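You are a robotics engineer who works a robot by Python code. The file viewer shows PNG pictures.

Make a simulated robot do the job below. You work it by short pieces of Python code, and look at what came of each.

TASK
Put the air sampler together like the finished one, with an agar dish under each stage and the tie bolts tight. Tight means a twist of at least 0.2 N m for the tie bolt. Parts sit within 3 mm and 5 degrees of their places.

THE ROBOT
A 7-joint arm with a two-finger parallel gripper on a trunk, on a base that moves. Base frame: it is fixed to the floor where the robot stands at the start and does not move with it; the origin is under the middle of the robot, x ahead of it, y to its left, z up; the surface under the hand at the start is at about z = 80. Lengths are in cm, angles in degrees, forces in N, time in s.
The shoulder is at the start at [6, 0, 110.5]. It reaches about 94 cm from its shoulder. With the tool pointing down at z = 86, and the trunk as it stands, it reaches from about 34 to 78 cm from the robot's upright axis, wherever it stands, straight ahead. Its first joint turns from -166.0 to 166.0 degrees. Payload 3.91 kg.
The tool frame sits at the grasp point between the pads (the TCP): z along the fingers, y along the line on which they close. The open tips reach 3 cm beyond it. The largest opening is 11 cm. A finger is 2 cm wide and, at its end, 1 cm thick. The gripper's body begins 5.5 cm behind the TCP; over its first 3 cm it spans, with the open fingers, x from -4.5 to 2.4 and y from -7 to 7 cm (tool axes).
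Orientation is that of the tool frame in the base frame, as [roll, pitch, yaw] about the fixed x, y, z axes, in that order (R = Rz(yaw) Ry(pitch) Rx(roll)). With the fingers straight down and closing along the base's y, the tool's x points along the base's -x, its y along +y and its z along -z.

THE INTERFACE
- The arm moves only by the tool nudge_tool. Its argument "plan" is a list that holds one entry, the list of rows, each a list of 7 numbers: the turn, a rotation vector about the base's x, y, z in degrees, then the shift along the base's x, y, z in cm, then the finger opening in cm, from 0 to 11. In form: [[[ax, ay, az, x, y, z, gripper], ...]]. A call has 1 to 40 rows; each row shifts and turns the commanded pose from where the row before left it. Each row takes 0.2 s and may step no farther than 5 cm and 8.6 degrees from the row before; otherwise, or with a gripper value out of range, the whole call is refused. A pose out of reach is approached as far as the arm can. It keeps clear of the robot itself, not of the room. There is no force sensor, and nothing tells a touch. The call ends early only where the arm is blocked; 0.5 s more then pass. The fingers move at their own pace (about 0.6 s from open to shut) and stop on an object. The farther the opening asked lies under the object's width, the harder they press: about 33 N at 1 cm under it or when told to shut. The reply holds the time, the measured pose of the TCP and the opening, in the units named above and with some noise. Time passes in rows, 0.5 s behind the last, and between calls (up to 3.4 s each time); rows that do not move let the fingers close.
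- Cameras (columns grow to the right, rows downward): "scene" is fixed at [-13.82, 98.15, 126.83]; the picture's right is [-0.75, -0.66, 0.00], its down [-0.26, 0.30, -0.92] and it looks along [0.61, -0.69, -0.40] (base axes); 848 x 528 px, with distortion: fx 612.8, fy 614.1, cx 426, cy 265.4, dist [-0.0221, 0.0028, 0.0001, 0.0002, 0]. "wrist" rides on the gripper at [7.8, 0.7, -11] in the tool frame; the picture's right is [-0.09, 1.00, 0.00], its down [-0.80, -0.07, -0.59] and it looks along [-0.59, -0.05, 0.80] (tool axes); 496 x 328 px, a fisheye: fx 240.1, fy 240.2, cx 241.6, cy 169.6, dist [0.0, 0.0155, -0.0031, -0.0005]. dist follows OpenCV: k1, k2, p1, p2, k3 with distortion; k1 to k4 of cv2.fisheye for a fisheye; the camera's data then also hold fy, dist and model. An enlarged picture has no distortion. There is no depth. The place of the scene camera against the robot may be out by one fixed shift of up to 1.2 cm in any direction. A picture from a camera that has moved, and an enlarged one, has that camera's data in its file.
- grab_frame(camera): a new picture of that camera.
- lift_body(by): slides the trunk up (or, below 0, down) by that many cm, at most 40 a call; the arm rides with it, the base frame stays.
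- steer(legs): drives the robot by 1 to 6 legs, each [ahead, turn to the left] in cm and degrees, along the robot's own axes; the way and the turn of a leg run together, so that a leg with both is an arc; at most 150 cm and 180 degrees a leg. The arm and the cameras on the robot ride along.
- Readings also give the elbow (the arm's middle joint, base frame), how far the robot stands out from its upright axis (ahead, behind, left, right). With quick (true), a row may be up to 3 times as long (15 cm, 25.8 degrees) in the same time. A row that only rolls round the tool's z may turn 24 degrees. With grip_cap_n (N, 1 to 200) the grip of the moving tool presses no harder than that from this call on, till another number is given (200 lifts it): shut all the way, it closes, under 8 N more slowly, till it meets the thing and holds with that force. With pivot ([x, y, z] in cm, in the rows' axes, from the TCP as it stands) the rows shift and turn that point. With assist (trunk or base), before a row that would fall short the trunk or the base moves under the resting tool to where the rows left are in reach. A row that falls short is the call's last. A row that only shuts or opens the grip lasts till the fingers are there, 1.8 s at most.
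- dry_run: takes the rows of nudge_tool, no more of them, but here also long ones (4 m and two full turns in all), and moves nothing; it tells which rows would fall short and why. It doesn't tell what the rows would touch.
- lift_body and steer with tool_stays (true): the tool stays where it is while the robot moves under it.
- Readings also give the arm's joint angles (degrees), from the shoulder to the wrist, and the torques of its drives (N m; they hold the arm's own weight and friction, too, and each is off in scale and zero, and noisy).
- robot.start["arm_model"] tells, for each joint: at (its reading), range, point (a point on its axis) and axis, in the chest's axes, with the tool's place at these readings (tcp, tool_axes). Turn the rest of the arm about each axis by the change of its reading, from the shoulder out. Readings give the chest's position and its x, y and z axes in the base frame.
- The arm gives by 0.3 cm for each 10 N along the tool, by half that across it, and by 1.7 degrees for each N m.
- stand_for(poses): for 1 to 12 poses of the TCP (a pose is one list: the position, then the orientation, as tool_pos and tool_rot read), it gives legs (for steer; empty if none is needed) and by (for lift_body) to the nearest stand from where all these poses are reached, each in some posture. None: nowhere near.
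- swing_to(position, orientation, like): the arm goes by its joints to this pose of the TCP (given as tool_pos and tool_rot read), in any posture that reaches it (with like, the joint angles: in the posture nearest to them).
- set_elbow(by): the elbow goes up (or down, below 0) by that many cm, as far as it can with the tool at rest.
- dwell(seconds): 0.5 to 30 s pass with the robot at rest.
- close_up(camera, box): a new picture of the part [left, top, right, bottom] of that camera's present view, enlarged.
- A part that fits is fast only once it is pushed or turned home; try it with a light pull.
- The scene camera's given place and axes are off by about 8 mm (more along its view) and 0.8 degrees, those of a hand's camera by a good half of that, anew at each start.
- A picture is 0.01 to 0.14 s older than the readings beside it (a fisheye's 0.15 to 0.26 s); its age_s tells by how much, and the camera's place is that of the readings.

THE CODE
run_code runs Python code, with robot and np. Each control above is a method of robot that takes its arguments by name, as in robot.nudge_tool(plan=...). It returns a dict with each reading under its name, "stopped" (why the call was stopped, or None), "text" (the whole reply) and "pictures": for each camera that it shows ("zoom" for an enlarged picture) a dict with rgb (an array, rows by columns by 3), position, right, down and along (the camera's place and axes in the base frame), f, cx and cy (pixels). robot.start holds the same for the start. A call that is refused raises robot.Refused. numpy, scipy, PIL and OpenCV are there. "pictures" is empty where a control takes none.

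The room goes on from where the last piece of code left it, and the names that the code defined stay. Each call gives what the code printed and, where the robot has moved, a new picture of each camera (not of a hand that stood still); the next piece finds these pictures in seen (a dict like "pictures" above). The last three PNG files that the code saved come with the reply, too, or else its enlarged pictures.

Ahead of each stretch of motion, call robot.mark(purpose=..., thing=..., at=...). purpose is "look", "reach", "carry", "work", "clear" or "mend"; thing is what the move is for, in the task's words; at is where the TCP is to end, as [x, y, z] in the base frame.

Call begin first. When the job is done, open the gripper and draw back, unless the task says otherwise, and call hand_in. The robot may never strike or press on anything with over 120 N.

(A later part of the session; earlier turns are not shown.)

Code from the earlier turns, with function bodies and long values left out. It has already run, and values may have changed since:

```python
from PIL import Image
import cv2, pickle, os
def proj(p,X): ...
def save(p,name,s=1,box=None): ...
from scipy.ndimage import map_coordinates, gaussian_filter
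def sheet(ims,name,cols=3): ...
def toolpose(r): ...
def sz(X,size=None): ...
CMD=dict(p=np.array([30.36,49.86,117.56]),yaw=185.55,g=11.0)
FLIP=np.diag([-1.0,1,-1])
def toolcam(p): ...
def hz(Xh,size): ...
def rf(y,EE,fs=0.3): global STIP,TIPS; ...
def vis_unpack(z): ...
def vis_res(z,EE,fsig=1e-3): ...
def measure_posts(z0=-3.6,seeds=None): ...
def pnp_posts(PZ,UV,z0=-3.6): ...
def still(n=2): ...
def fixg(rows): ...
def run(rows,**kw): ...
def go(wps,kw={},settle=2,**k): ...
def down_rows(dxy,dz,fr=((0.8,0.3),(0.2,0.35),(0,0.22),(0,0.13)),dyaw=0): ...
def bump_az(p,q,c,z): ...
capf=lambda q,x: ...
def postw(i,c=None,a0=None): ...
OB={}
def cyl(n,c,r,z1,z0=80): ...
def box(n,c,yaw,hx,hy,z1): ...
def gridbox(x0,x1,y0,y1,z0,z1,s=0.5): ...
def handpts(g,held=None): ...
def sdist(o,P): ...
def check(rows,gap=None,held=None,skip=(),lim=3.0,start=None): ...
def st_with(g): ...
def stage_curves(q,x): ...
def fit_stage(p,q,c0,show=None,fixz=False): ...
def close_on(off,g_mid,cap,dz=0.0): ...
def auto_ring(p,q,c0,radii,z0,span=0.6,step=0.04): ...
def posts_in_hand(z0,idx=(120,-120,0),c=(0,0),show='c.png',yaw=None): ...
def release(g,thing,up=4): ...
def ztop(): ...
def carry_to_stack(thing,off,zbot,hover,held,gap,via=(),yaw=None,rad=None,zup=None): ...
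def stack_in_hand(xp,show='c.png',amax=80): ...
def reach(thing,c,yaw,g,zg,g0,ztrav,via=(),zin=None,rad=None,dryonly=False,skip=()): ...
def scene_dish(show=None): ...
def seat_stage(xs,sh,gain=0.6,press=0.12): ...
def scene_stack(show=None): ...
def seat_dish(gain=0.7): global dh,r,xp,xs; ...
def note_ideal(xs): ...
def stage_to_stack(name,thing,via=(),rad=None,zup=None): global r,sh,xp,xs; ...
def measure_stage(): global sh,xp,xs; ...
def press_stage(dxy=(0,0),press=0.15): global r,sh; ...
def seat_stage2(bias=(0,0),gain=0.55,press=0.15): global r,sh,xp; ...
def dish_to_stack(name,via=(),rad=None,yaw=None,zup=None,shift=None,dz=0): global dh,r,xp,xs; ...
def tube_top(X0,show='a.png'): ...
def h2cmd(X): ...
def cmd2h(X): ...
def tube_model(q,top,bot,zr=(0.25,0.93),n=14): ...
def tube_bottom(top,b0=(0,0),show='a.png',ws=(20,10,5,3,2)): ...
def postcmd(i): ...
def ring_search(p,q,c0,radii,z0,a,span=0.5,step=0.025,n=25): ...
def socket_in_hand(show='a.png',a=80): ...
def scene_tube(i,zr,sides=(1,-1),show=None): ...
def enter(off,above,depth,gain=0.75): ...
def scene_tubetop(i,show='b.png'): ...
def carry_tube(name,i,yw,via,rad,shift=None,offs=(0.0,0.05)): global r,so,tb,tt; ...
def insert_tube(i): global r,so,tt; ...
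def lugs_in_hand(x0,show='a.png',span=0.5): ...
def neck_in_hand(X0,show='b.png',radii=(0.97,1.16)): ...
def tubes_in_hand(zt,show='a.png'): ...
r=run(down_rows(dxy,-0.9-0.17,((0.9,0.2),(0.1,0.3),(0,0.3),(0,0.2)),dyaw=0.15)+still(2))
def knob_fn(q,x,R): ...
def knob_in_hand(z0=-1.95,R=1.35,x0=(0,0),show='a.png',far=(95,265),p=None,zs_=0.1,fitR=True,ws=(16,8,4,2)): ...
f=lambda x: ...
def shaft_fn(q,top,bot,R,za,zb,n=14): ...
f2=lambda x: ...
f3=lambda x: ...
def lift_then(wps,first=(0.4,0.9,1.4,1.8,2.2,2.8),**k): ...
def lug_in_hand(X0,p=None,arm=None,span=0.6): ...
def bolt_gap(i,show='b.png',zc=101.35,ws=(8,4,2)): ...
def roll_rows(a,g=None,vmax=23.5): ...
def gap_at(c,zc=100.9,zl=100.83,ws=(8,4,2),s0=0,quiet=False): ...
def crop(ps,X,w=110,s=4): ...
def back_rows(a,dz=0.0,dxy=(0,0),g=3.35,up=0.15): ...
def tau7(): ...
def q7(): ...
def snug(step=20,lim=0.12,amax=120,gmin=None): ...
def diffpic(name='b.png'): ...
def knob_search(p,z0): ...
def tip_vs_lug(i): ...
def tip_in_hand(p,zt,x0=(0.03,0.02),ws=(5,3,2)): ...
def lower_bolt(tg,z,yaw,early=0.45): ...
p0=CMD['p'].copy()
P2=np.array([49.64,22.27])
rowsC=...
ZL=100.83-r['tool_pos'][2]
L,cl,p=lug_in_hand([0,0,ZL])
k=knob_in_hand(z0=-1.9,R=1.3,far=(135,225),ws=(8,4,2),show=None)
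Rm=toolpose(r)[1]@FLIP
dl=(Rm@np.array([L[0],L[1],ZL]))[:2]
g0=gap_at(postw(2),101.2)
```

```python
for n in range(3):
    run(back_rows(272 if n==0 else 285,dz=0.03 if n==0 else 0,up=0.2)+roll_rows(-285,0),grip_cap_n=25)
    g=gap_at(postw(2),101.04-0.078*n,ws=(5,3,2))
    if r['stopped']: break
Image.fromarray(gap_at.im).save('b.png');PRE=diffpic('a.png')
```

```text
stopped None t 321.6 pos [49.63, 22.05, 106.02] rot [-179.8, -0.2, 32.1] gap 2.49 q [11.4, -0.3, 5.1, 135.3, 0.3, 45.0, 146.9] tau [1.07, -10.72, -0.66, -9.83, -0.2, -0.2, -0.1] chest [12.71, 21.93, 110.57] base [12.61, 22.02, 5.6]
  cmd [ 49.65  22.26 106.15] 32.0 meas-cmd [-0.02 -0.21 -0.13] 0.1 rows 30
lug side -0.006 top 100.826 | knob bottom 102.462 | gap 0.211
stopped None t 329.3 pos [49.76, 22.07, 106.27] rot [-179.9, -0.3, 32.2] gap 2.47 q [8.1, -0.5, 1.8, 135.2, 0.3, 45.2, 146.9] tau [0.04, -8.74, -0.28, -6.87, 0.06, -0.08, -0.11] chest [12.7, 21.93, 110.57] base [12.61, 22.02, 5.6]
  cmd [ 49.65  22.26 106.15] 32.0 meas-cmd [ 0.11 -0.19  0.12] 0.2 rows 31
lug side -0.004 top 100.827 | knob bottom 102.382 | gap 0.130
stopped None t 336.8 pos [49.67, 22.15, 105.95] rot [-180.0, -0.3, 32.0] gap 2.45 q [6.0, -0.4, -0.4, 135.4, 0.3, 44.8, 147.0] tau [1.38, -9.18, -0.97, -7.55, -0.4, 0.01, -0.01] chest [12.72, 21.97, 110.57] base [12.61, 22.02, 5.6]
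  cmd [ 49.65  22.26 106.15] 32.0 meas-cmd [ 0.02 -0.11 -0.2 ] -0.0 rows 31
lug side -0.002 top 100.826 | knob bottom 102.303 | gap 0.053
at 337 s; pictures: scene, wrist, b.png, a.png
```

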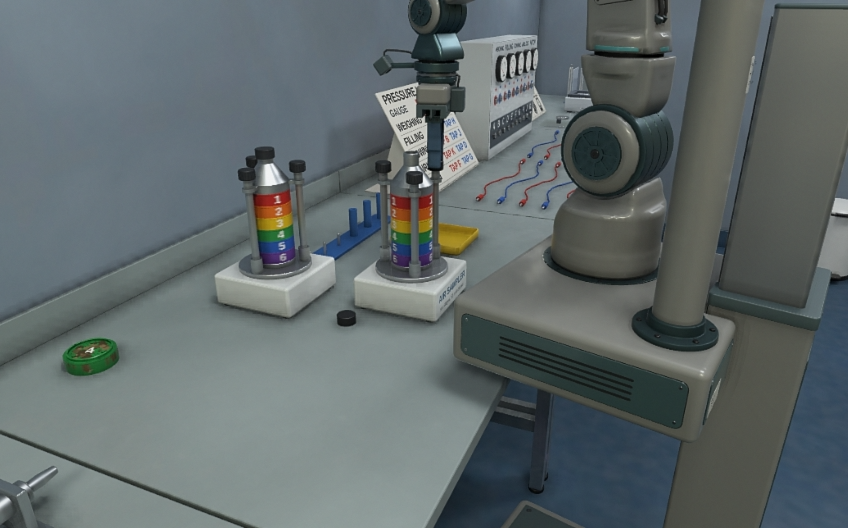

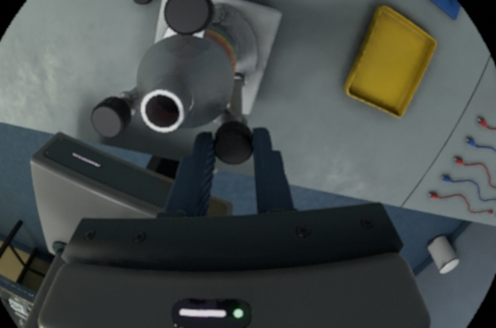

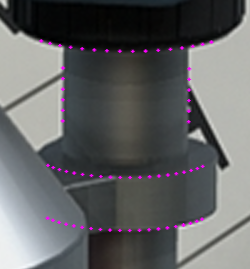

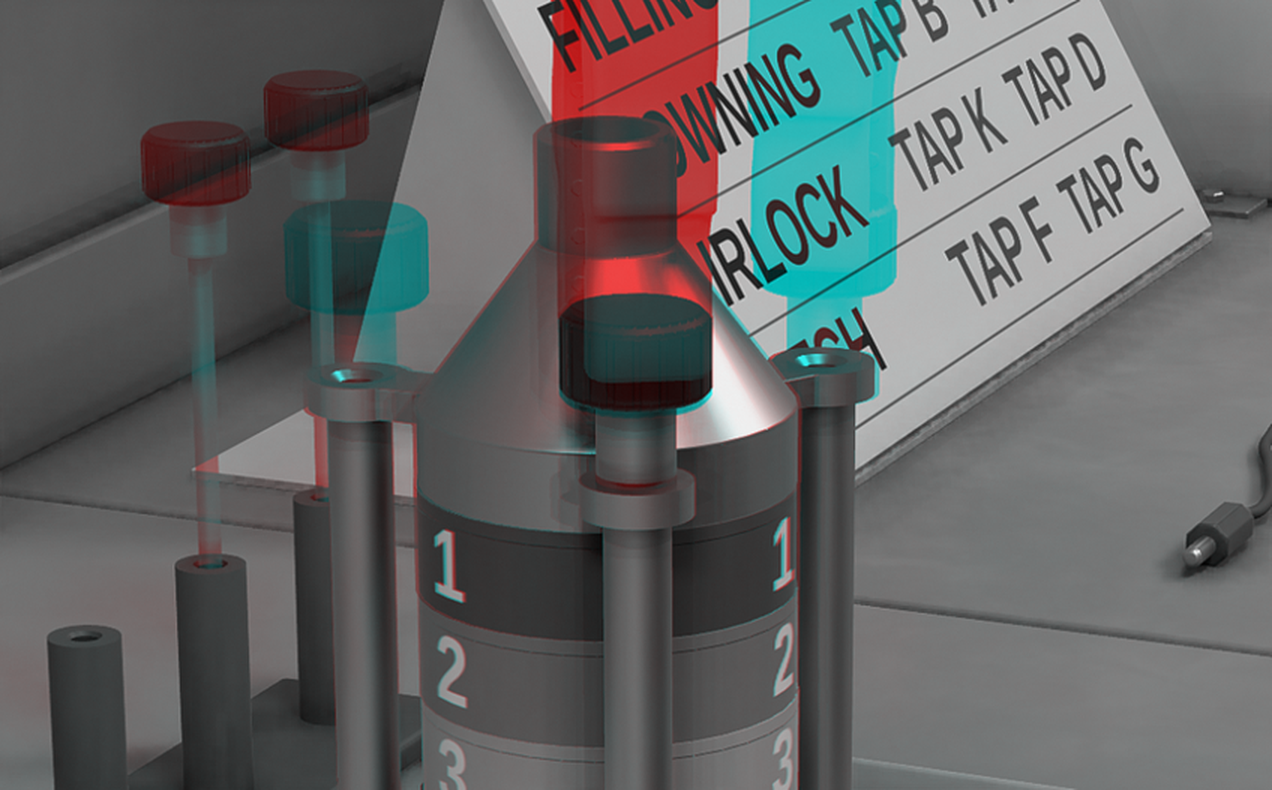

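```python
run(back_rows(290,dz=-0.05,up=0.2)+roll_rows(-190,0)+still(1),grip_cap_n=25)
def state():
    o=[gap_at(postw(i),100.82,ws=(5,3,2),s0=(-0.02,-0.01,0)[i],quiet=True) for i in range(3)]
    print('lug tops',[round(x[1],3) for x in o],'knob bottoms',[round(x[3],3) for x in o],'tau7',tau7());return o
state();K0=hz([0,0,-2.7],4.5);save(K0,'c.png');REF=PRE;diffpic('a.png')
```

```text
stopped None t 343.2 pos [49.59, 22.24, 105.98] rot [-179.9, -0.4, 132.1] gap 2.43 q [4.0, -0.1, -2.4, 135.2, 0.4, 45.3, 46.9] tau [1.62, -9.49, -1.15, -9.19, -0.38, -0.49, 0.02] chest [12.68, 21.97, 110.57] base [12.61, 22.02, 5.6]
  cmd [ 49.65  22.26 106.1 ] 132.0 meas-cmd [-0.06 -0.02 -0.12] 0.1 rows 28
lug tops [np.float64(100.832), np.float64(100.828), np.float64(100.827)] knob bottoms [np.float64(102.264), np.float64(102.253), np.float64(102.25)] tau7 0.02
at 343 s; pictures: scene, wrist, c.png, a.png
```

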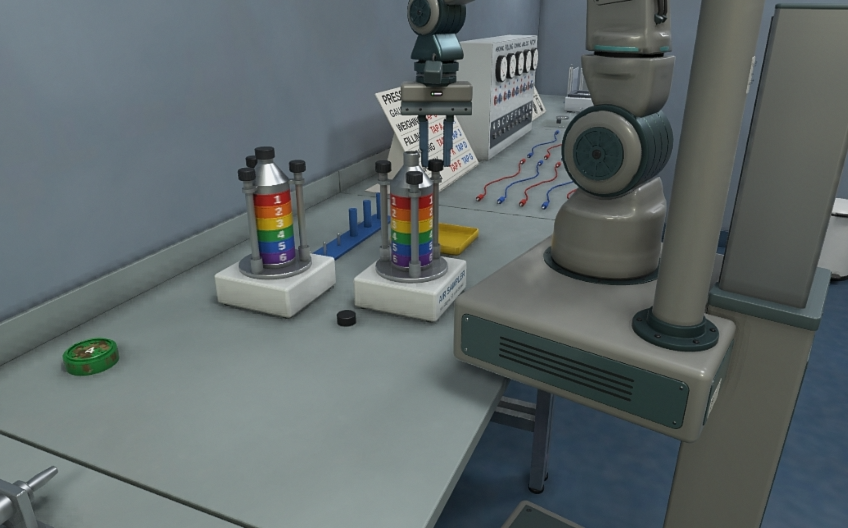

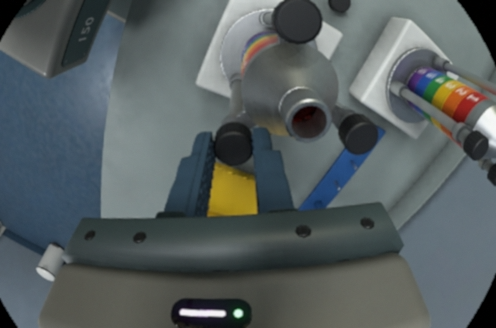

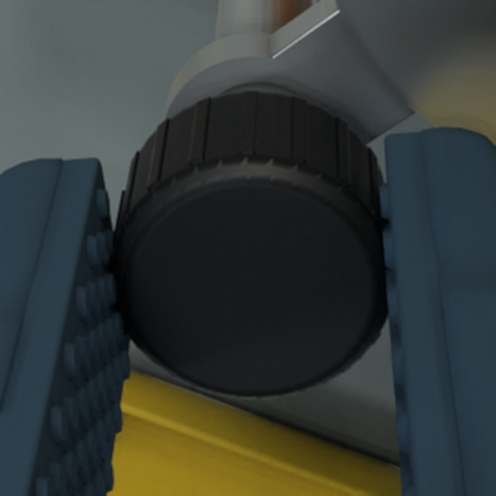

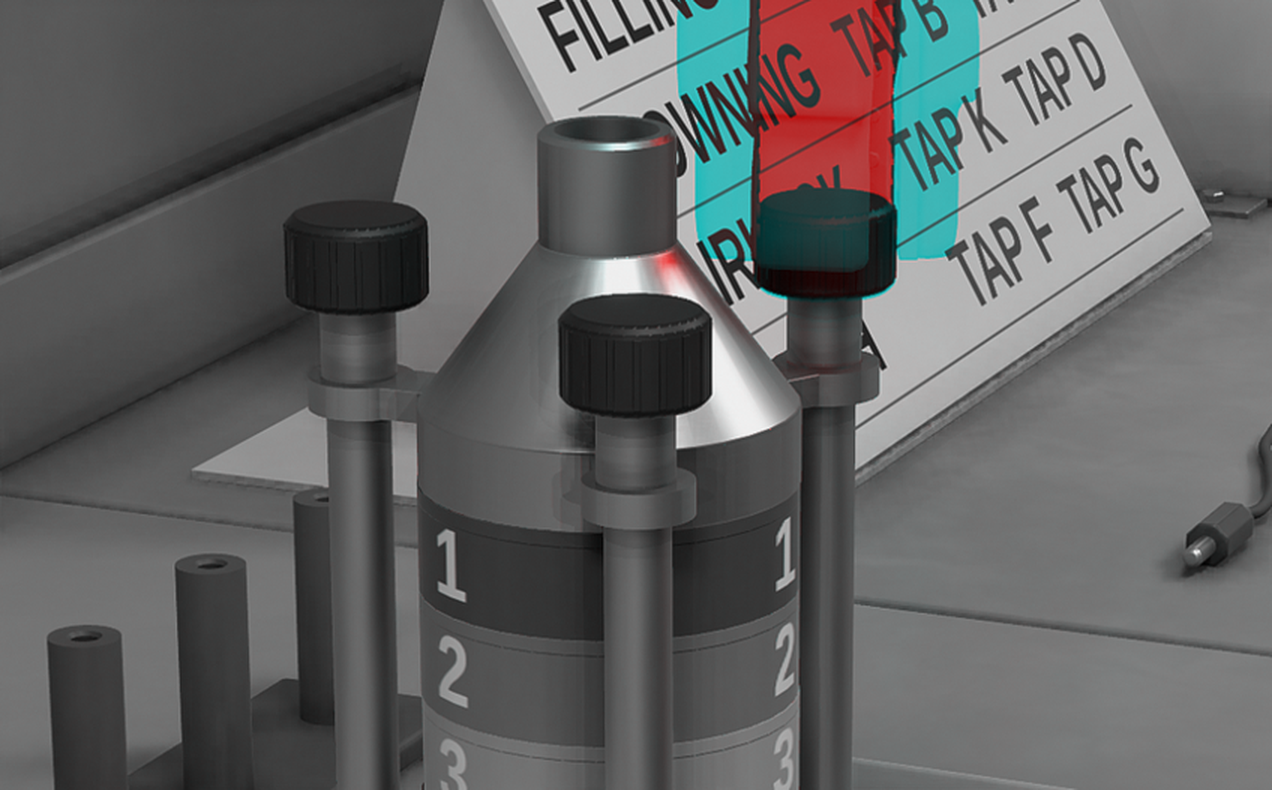

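```python
for a in (48,52):
    run([[0,0,-a/3,0,0,0,0]]*3);state()
    if tau7()>0.12: break
K1=hz([0,0,-2.7],4.5);sheet([K0['rgb'],K1['rgb']],'c.png');diffpic('a.png')
```

```text
stopped None t 344.5 pos [49.64, 22.27, 105.97] rot [-179.8, -0.4, 84.2] gap 2.43 q [4.1, -0.2, -2.2, 135.3, 0.5, 45.0, 94.9] tau [1.57, -9.3, -1.16, -8.02, -0.33, 0.02, 0.02] chest [12.72, 21.96, 110.57] base [12.61, 22.02, 5.6]
  cmd [ 49.65  22.26 106.1 ] 84.0 meas-cmd [-0.01  0.01 -0.13] 0.2 rows 3
lug tops [np.float64(100.84), np.float64(100.834), np.float64(100.816)] knob bottoms [np.float64(102.264), np.float64(102.253), np.float64(102.237)] tau7 0.02
stopped None t 345.5 pos [49.7, 22.17, 105.84] rot [-179.8, -0.3, 32.4] gap 2.43 q [4.2, -0.3, -2.1, 135.4, 0.4, 44.7, 146.6] tau [0.73, -9.42, -0.56, -6.88, -0.13, 0.21, 0.05] chest [12.74, 21.95, 110.57] base [12.61, 22.02, 5.6]
  cmd [ 49.65  22.26 106.1 ] 32.0 meas-cmd [ 0.05 -0.09 -0.26] 0.4 rows 3
lug tops [np.float64(100.846), np.float64(100.836), np.float64(100.807)] knob bottoms [np.float64(102.264), np.float64(102.252), np.float64(102.224)] tau7 0.05
at 345 s; pictures: scene, wrist, c.png, a.png
```

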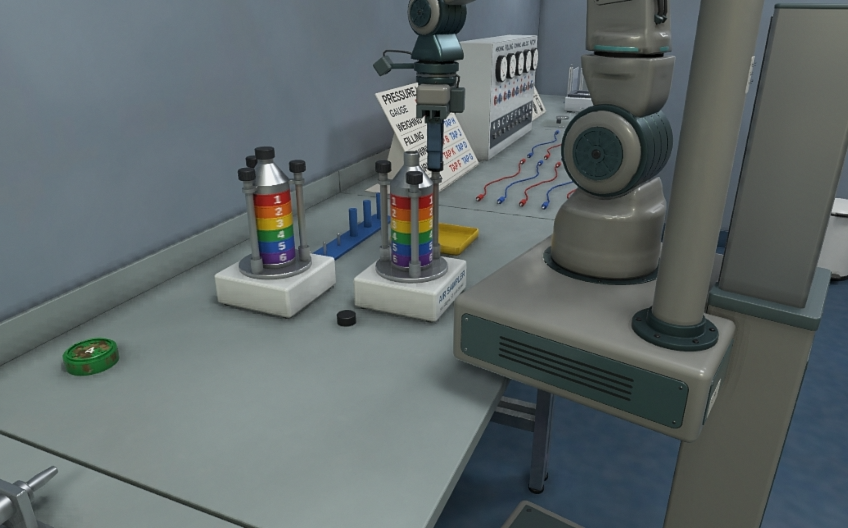

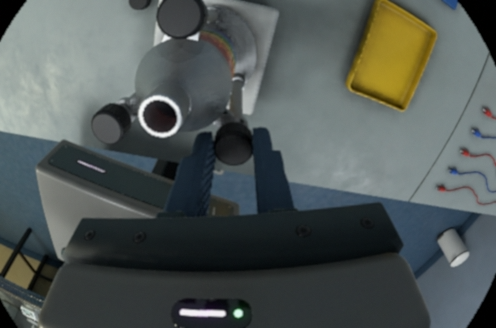

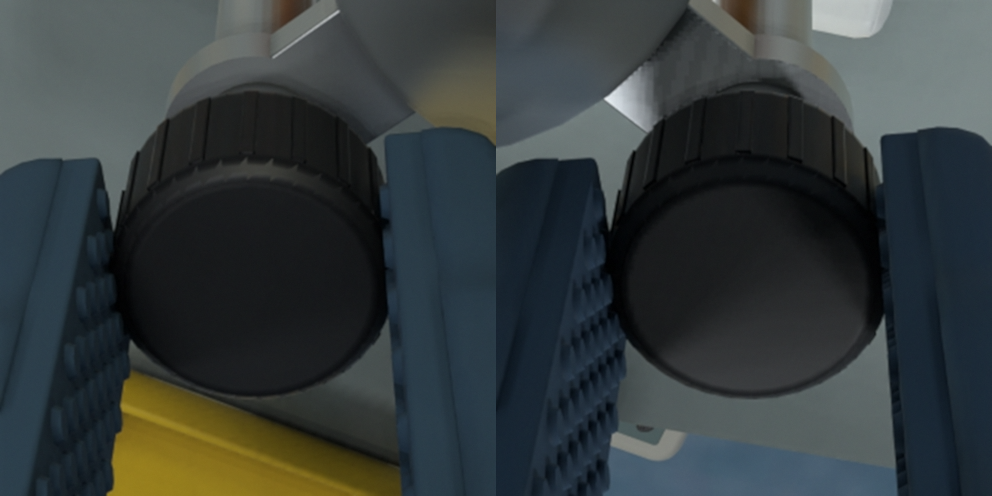

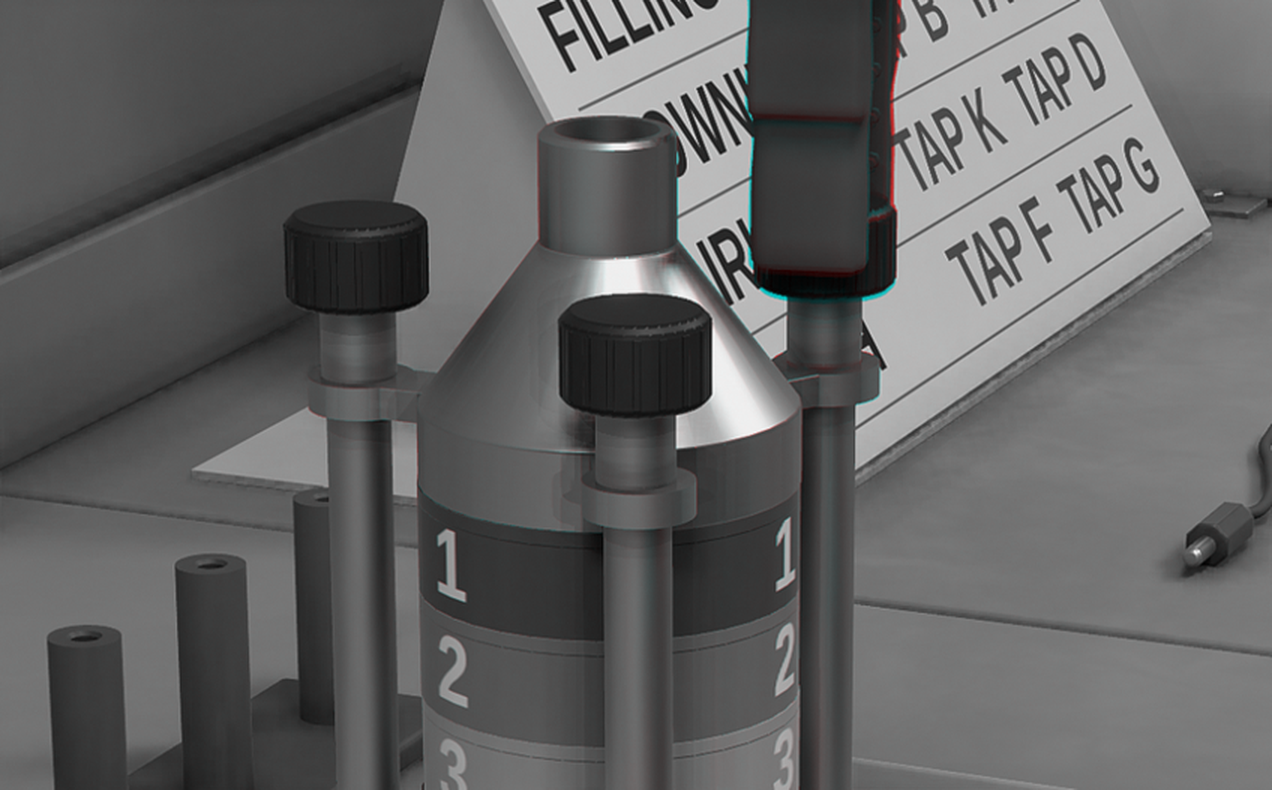

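```python
o=[robot.grab_frame(camera='wrist') for _ in range(4)]
print([k for k in o[0].keys()]);print([x.get('joint torques') for x in o]);print([x.get('time') for x in o])
o=robot.dry_run(plan=[[[0,0,1,0,0,0,0]]]);print(o.keys())
```

```text
['stopped', 'text', 'taken', 'pictures']
[None, None, None, None]
[None, None, None, None]
dict_keys(['stopped', 'text', 'every row is in reach', 'pictures'])
at 345 s; pictures: scene, wrist
```

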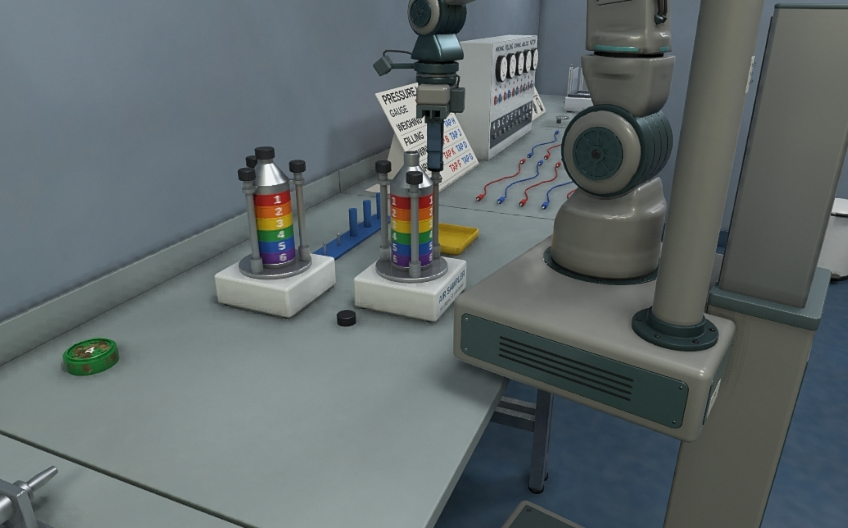

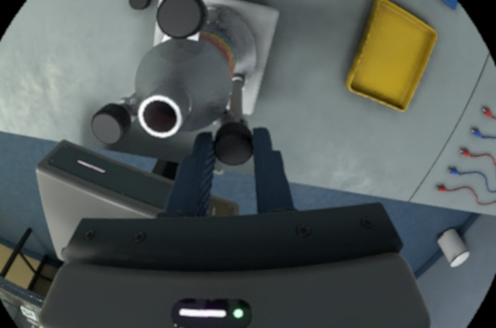

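```python
run(back_rows(240,dz=0.0,up=0.2)+[[0,0,-15,0,0,0,0]]*2,grip_cap_n=30);state();K0=hz([0,0,-2.7],4.5)
for n in range(3):
    if tau7()>0.14: break
    run([[0,0,-15,0,0,0,0]]*2);state()
K1=hz([0,0,-2.7],4.5);sheet([K0['rgb'],K1['rgb']],'c.png');diffpic('a.png')
```

```text
stopped None t 350.5 pos [49.59, 22.02, 106.02] rot [-179.9, -0.3, -117.6] gap 2.46 q [2.7, -0.3, -3.4, 135.3, -0.4, 45.0, -62.5] tau [0.15, -10.93, 0.21, -8.82, 0.11, 0.04, -0.07] chest [12.73, 21.93, 110.57] base [12.61, 22.02, 5.6]
  cmd [ 49.65  22.26 106.1 ] 242.0 meas-cmd [-0.06 -0.24 -0.08] 0.4 rows 17
lug tops [np.float64(100.845), np.float64(100.84), np.float64(100.802)] knob bottoms [np.float64(102.264), np.float64(102.253), np.float64(102.217)] tau7 -0.07
stopped None t 351.3 pos [49.57, 22.04, 106.02] rot [-180.0, -0.3, -147.5] gap 2.46 q [2.9, -0.3, -3.3, 135.3, -0.2, 45.2, -32.8] tau [0.14, -10.26, -0.08, -9.65, 0.21, -0.16, 0.05] chest [12.73, 21.93, 110.57] base [12.61, 22.02, 5.6]
  cmd [ 49.65  22.26 106.1 ] 212.0 meas-cmd [-0.08 -0.22 -0.08] 0.5 rows 2
lug tops [np.float64(100.845), np.float64(100.842), np.float64(100.799)] knob bottoms [np.float64(102.264), np.float64(102.252), np.float64(102.209)] tau7 0.05
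stopped None t 352.1 pos [49.6, 22.11, 105.86] rot [-179.8, -0.4, -177.3] gap 2.46 q [3.1, -0.2, -3.0, 135.1, -0.3, 45.4, -3.0] tau [1.12, -10.54, -1.03, -9.81, -0.2, -0.28, 0.25] chest [12.71, 21.95, 110.57] base [12.61, 22.02, 5.6]
  cmd [ 49.65  22.26 106.1 ] 182.0 meas-cmd [-0.05 -0.15 -0.24] 0.7 rows 2
lug tops [np.float64(100.843), np.float64(100.846), np.float64(100.795)] knob bottoms [np.float64(102.264), np.float64(102.252), np.float64(102.205)] tau7 0.25
at 352 s; pictures: scene, wrist, c.png, a.png
```

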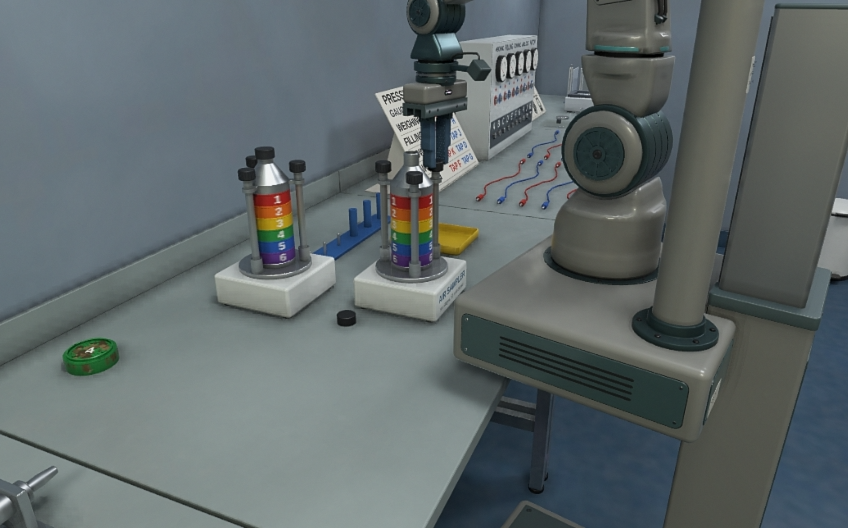

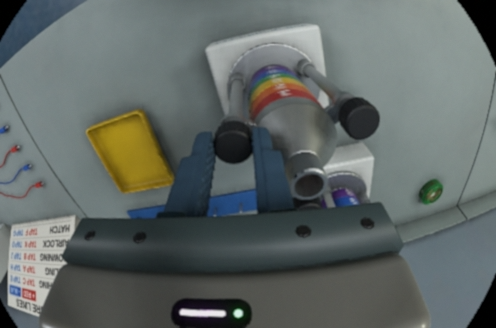

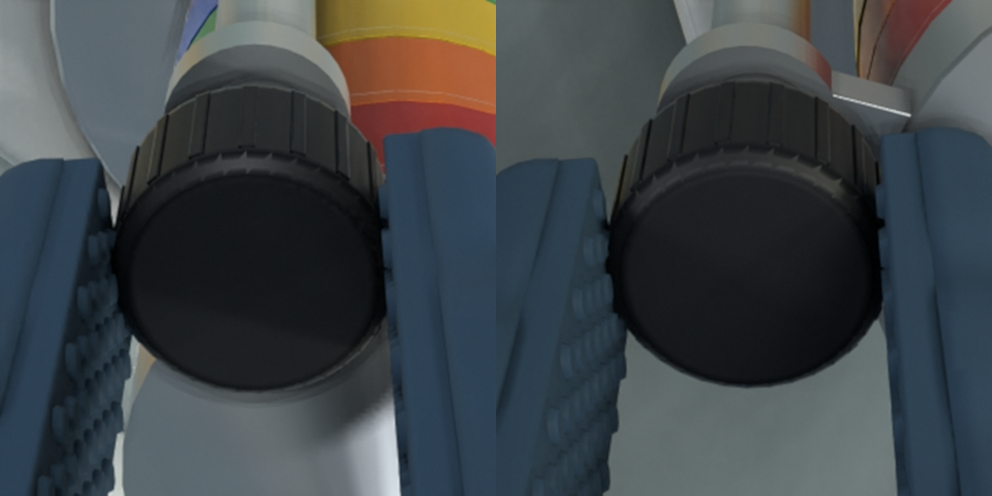

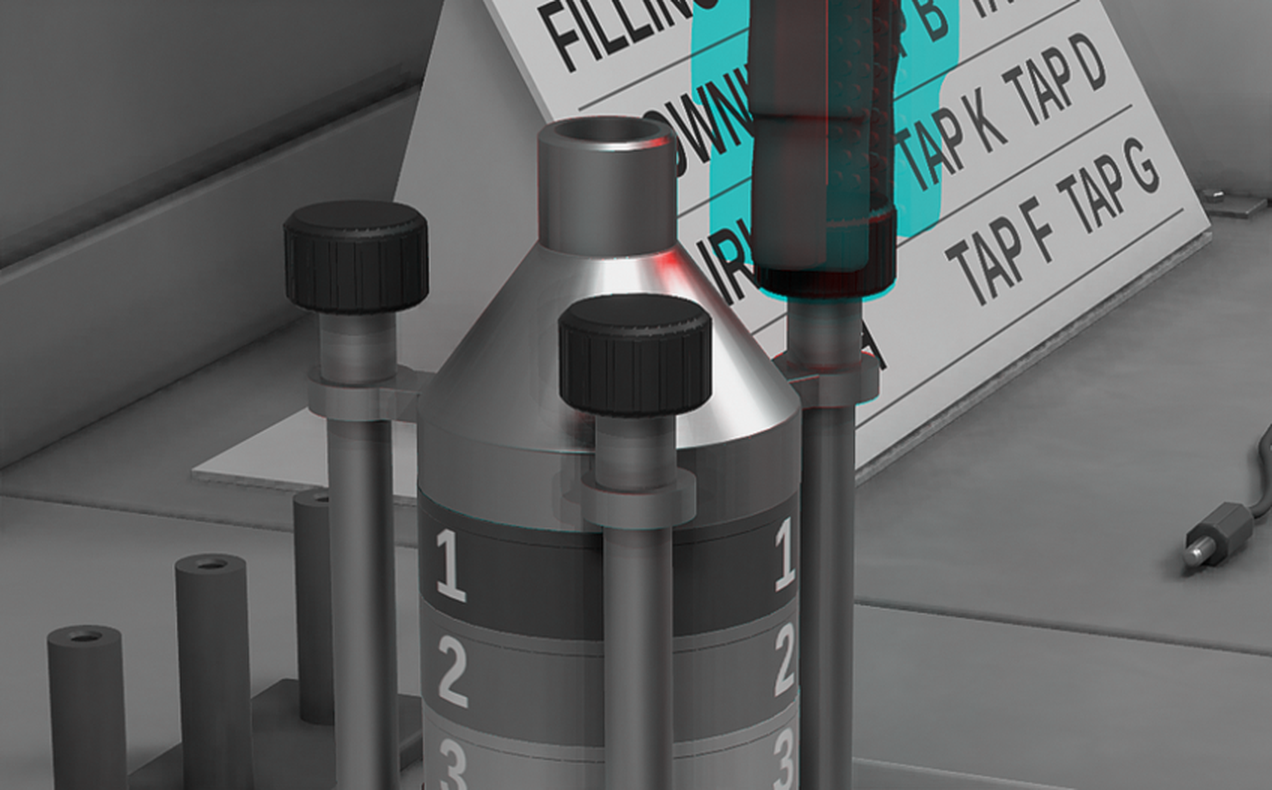

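```python
run([[0,0,-4,0,0,0,0]]*2);state()
K2=hz([0,0,-2.7],4.5)
def unwrap(K,z=-2.9):
    q=toolcam(K);a=np.radians(np.arange(-70,70,0.25));o=[]
    for zz in np.linspace(z+0.5,z-0.4,60):
        X=np.c_[-1.3*np.cos(a),1.3*np.sin(a),np.full(len(a),zz)];u=proj(q,X)
        o.append(map_coordinates(cv2.cvtColor(K['rgb'],cv2.COLOR_RGB2GRAY).astype(float),u.T[::-1],order=1))
    o=np.array(o);o=(o-o.mean())/o.std()*45+128;return cv2.resize(np.dstack([o.clip(0,255).astype(np.uint8)]*3),None,fx=2,fy=2)
sheet([unwrap(K) for K in (K0,K1,K2)],'a.png',cols=1);sheet([K1['rgb'],K2['rgb']],'b.png')
```

```text
stopped None t 352.9 pos [49.59, 22.11, 105.86] rot [-179.8, -0.2, 174.3] gap 2.46 q [3.1, -0.3, -3.0, 135.2, -0.3, 45.2, 5.2] tau [1.93, -9.87, -1.63, -8.66, -0.2, -0.08, 0.21] chest [12.71, 21.97, 110.58] base [12.61, 22.02, 5.6]
  cmd [ 49.65  22.26 106.1 ] 174.0 meas-cmd [-0.06 -0.15 -0.24] 0.3 rows 2
lug tops [np.float64(100.844), np.float64(100.846), np.float64(100.789)] knob bottoms [np.float64(102.264), np.float64(102.252), np.float64(102.204)] tau7 0.21
at 353 s; pictures: scene, wrist, a.png, b.png
```

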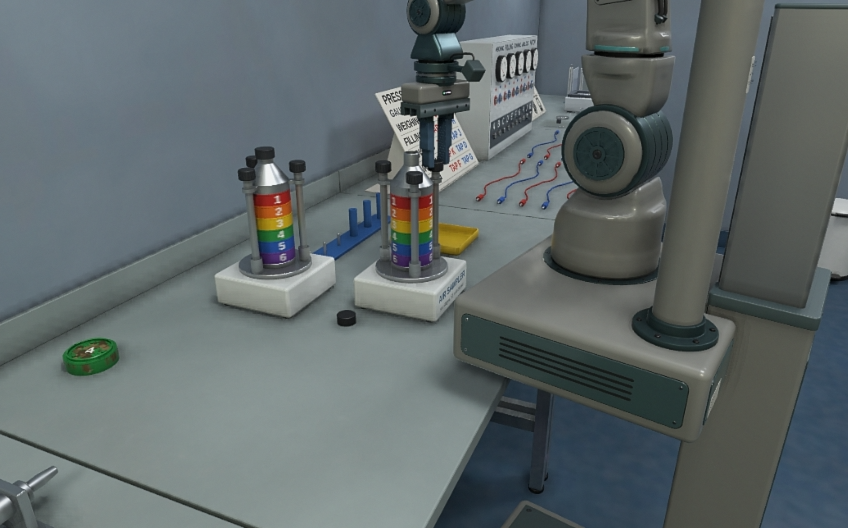

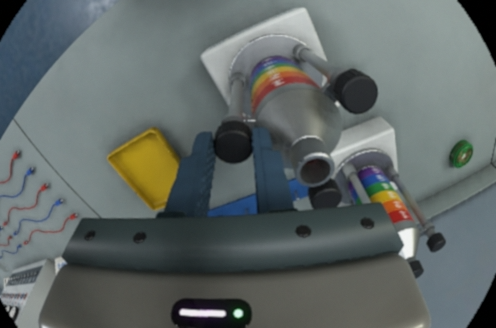

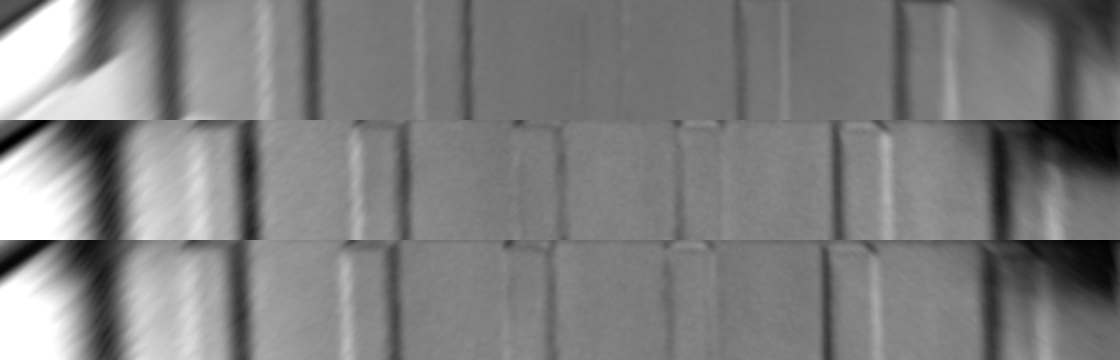

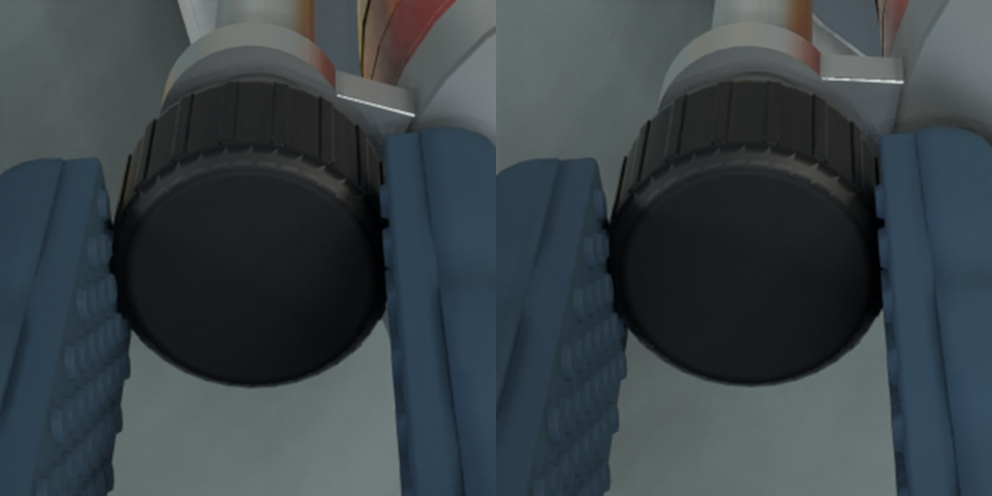

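```python
run([[0,0,-8,0,0,0,0]]*2);state()
K3=hz([0,0,-2.7],4.5)
sheet([unwrap(K) for K in (K1,K2,K3)],'a.png',cols=1)
```

```text
stopped None t 353.7 pos [49.75, 22.14, 105.99] rot [-180.0, -0.3, 158.8] gap 2.43 q [3.3, -0.1, -3.0, 135.1, 0.1, 45.4, 20.6] tau [1.29, -9.16, -0.96, -8.87, 0.02, -0.14, 0.24] chest [12.71, 21.95, 110.57] base [12.61, 22.02, 5.6]
  cmd [ 49.65  22.26 106.1 ] 158.0 meas-cmd [ 0.1  -0.12 -0.11] 0.8 rows 2
lug tops [np.float64(100.844), np.float64(100.845), np.float64(100.79)] knob bottoms [np.float64(102.264), np.float64(102.252), np.float64(102.2)] tau7 0.24
at 354 s; pictures: scene, wrist, a.png
```

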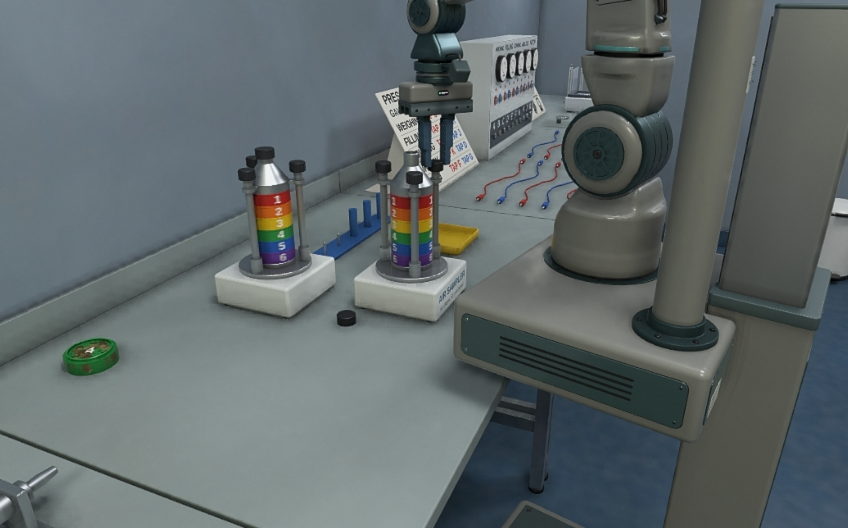

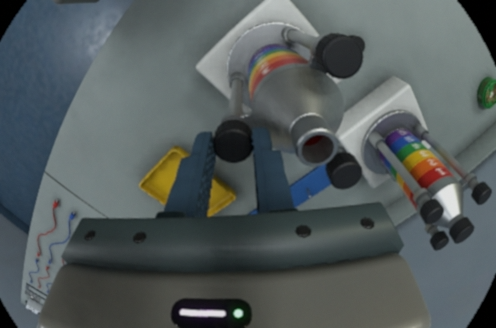

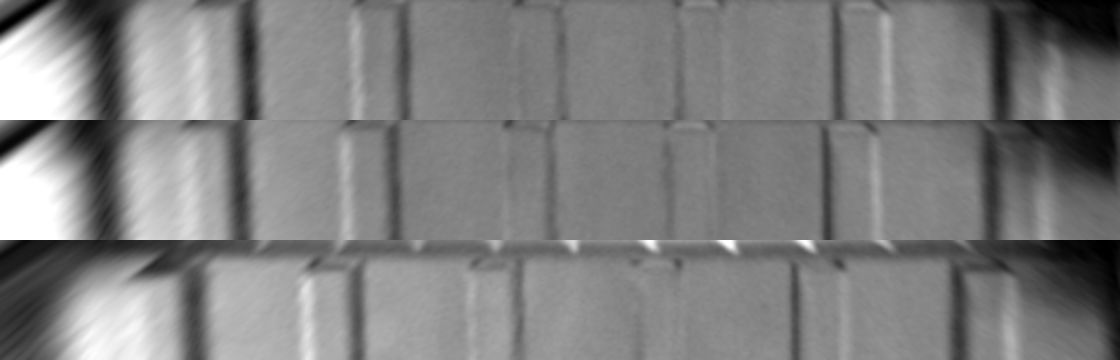

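```python
run([[0,0,-8,0,0,0,0]]*3,grip_cap_n=200);state()
K4=hz([0,0,-2.7],4.5)
sheet([unwrap(K) for K in (K2,K3,K4)],'a.png',cols=1);sheet([K3['rgb'],K4['rgb']],'b.png');diffpic('c.png')
```

```text
stopped None t 354.8 pos [49.73, 22.12, 106.04] rot [179.9, 0.1, 134.7] gap 2.43 q [3.4, -0.5, -2.9, 135.3, -0.1, 45.0, 44.7] tau [0.51, -8.68, -0.79, -7.23, -0.03, 0.38, 0.19] chest [12.73, 21.94, 110.57] base [12.62, 22.02, 5.6]
  cmd [ 49.65  22.26 106.1 ] 134.0 meas-cmd [ 0.08 -0.14 -0.06] 0.7 rows 3
lug tops [np.float64(100.839), np.float64(100.846), np.float64(100.789)] knob bottoms [np.float64(102.264), np.float64(102.252), np.float64(102.198)] tau7 0.19
at 355 s; pictures: scene, wrist, a.png, b.png, c.png
```

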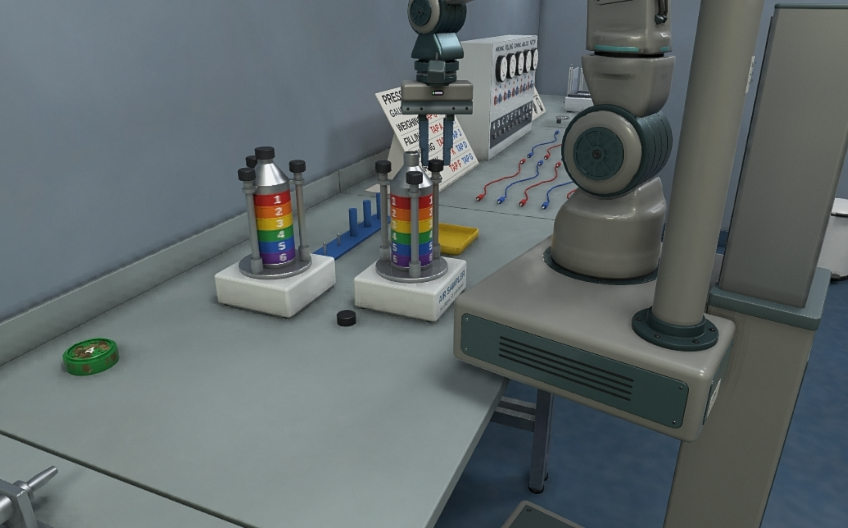

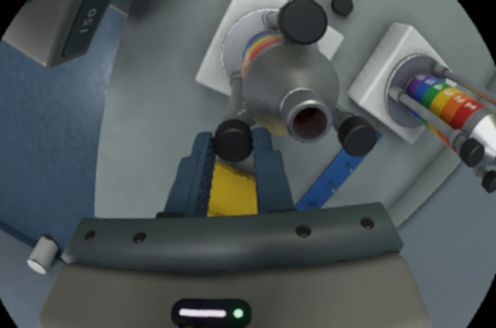

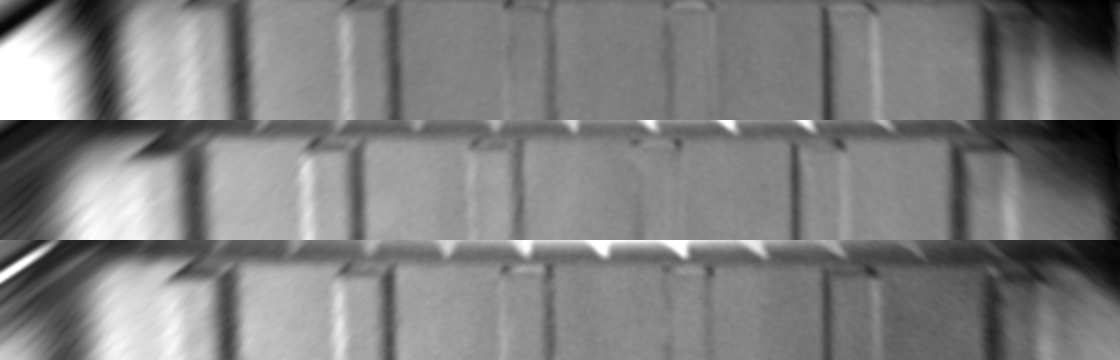

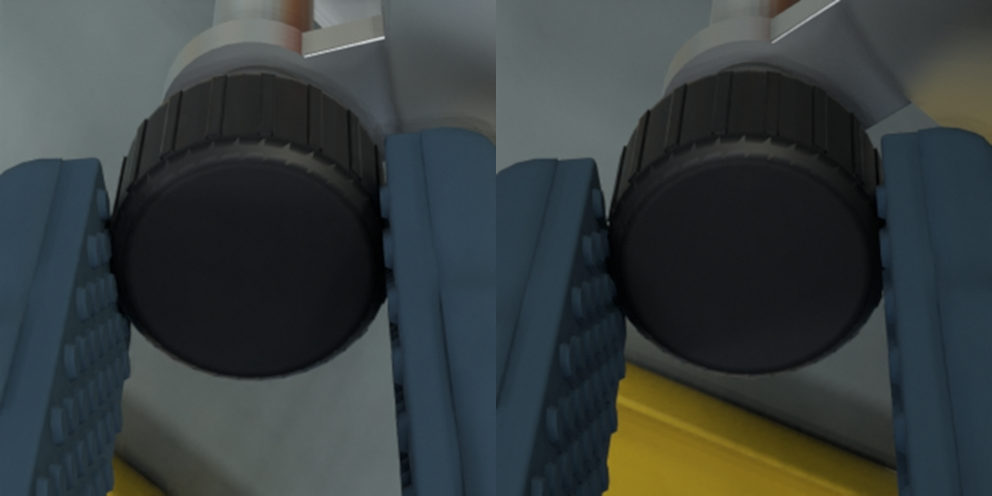

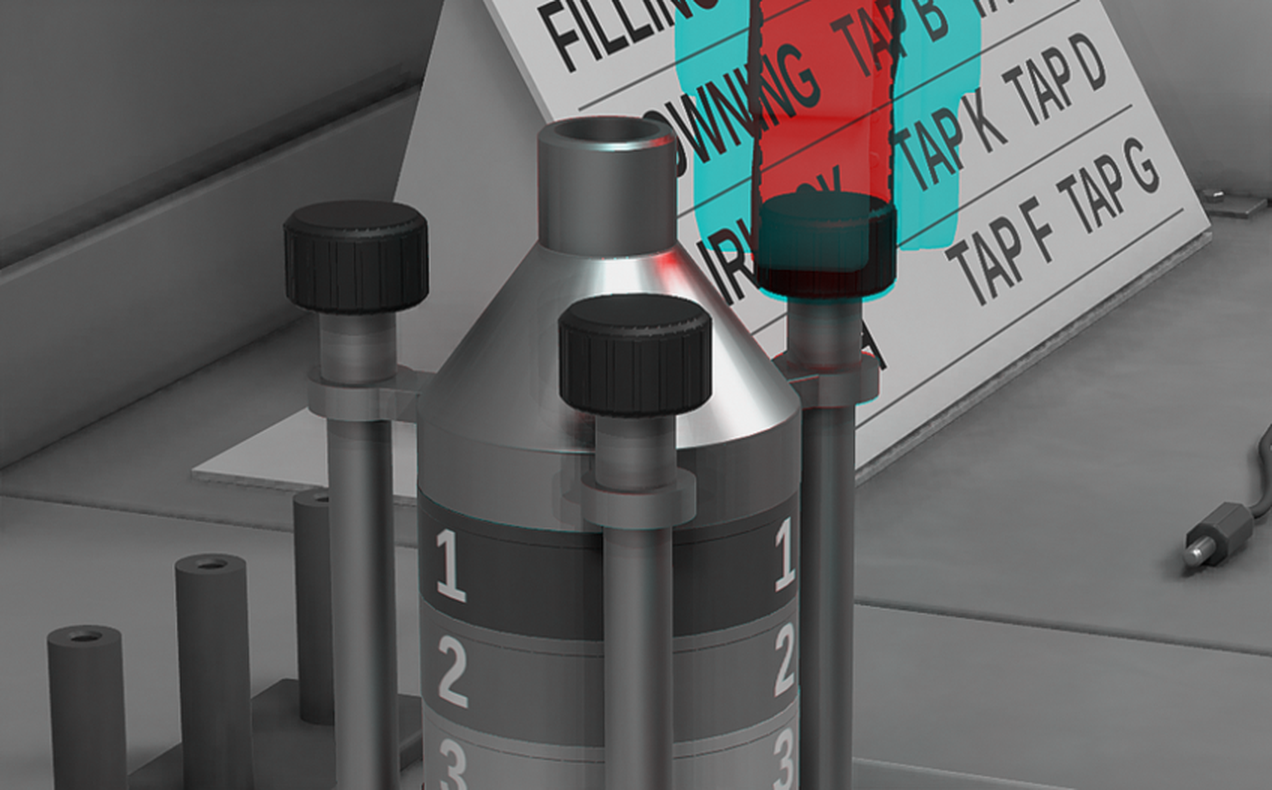

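```python
for n in range(2):
    run(still(1))
K5=hz([0,0,-2.7],4.5)
sheet([unwrap(K) for K in (K4,K5)],'a.png',cols=1)
for K in (K0,K1,K2,K3,K4,K5): knob_in_hand(z0=-2.1,R=1.31,p=K,far=(135,225),ws=(10,6,4,2),show=None,zs_=1,fitR=False)
```

```text
stopped None t 355.0 pos [49.73, 22.12, 106.04] rot [179.9, 0.1, 134.7] gap 2.43 q [3.4, -0.5, -2.9, 135.3, -0.1, 45.0, 44.7] tau [0.83, -9.2, -0.59, -6.94, -0.04, 0.46, 0.18] chest [12.74, 21.95, 110.57] base [12.62, 22.02, 5.6]
  cmd [ 49.65  22.26 106.1 ] 134.0 meas-cmd [ 0.08 -0.14 -0.06] 0.7 rows 1
stopped None t 355.3 pos [49.73, 22.12, 106.04] rot [179.9, 0.1, 134.7] gap 2.43 q [3.4, -0.5, -2.9, 135.3, -0.1, 45.0, 44.7] tau [0.83, -9.73, -0.8, -6.77, -0.07, 0.52, 0.14] chest [12.74, 21.95, 110.57] base [12.61, 22.02, 5.6]
  cmd [ 49.65  22.26 106.1 ] 134.0 meas-cmd [ 0.08 -0.14 -0.06] 0.7 rows 1
fit [(0.49, 30, 36), (0.48, 16, 26)]
knob [ 0.126 -0.007 -2.363  1.309]
fit [(0.22, 36, 36), (0.76, 16, 26)]
knob [ 0.063  0.011 -2.328  1.309]
fit [(0.22, 36, 36), (0.79, 15, 26)]
knob [ 0.074  0.011 -2.362  1.309]
fit [(0.35, 36, 36), (0.79, 16, 26)]
knob [ 0.014  0.004 -2.389  1.31 ]
fit [(1.04, 13, 36), (1.24, 12, 26)]
knob [-0.458  0.085 -1.393  1.311]
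fit [(1.56, 12, 36), (0.88, 15, 26)]
knob [-0.212  0.038 -1.965  1.31 ]
at 355 s; pictures: scene, wrist, a.png
```

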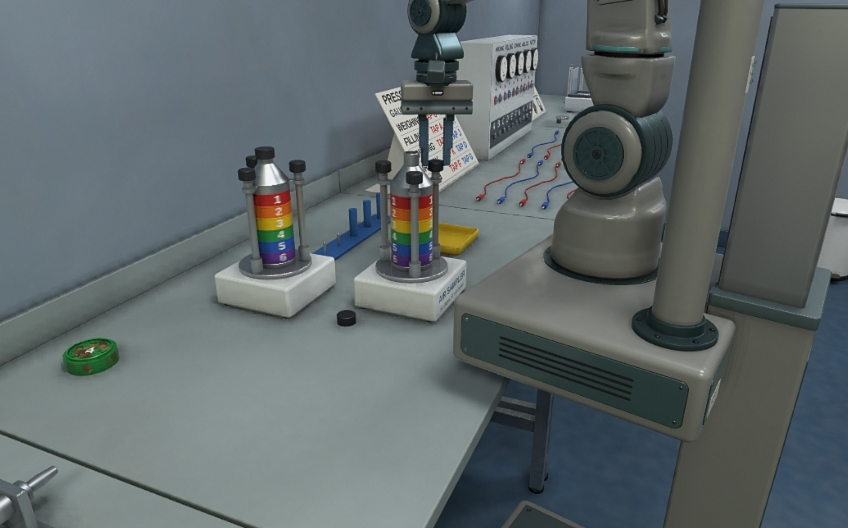

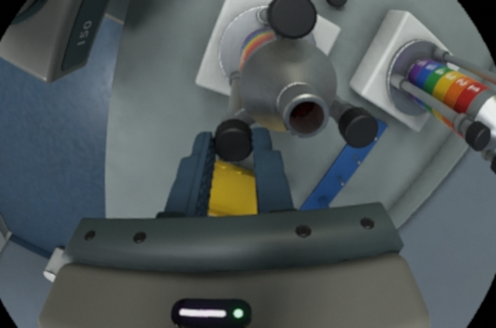

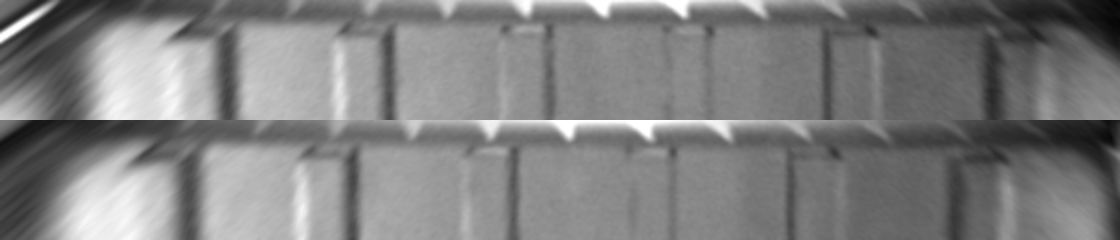

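```python
run([[0,0,a,0,0,0,0] for a in (-1.2,-1.0,-0.6,-0.3)])
run([[0,0,a,0,0,0,0] for a in (-0.3,-0.2)])
K6=hz([0,0,-2.7],4.5)
sheet([unwrap(K) for K in (K5,K6)],'a.png',cols=1);save(sz([*postw(2),103.5]),'b.png',1.5)
```

```text
stopped None t 356.2 pos [49.68, 22.06, 106.11] rot [-179.9, -0.1, 131.7] gap 2.43 q [3.4, -0.4, -2.9, 135.2, 0.0, 45.2, 47.6] tau [0.84, -9.49, -0.78, -6.85, -0.05, 0.51, 0.26] chest [12.74, 21.95, 110.57] base [12.61, 22.02, 5.6]
  cmd [ 49.65  22.26 106.1 ] 130.9 meas-cmd [ 0.03 -0.2   0.01] 0.8 rows 4
stopped None t 356.8 pos [49.68, 22.06, 106.11] rot [-179.9, 0.0, 131.1] gap 2.43 q [3.4, -0.4, -2.9, 135.2, 0.0, 45.2, 48.2] tau [1.3, -9.08, -1.08, -6.79, -0.04, 0.5, 0.29] chest [12.74, 21.95, 110.57] base [12.61, 22.02, 5.6]
  cmd [ 49.65  22.26 106.1 ] 130.4 meas-cmd [ 0.03 -0.2   0.01] 0.7 rows 2
at 357 s; pictures: scene, wrist, a.png, b.png
```

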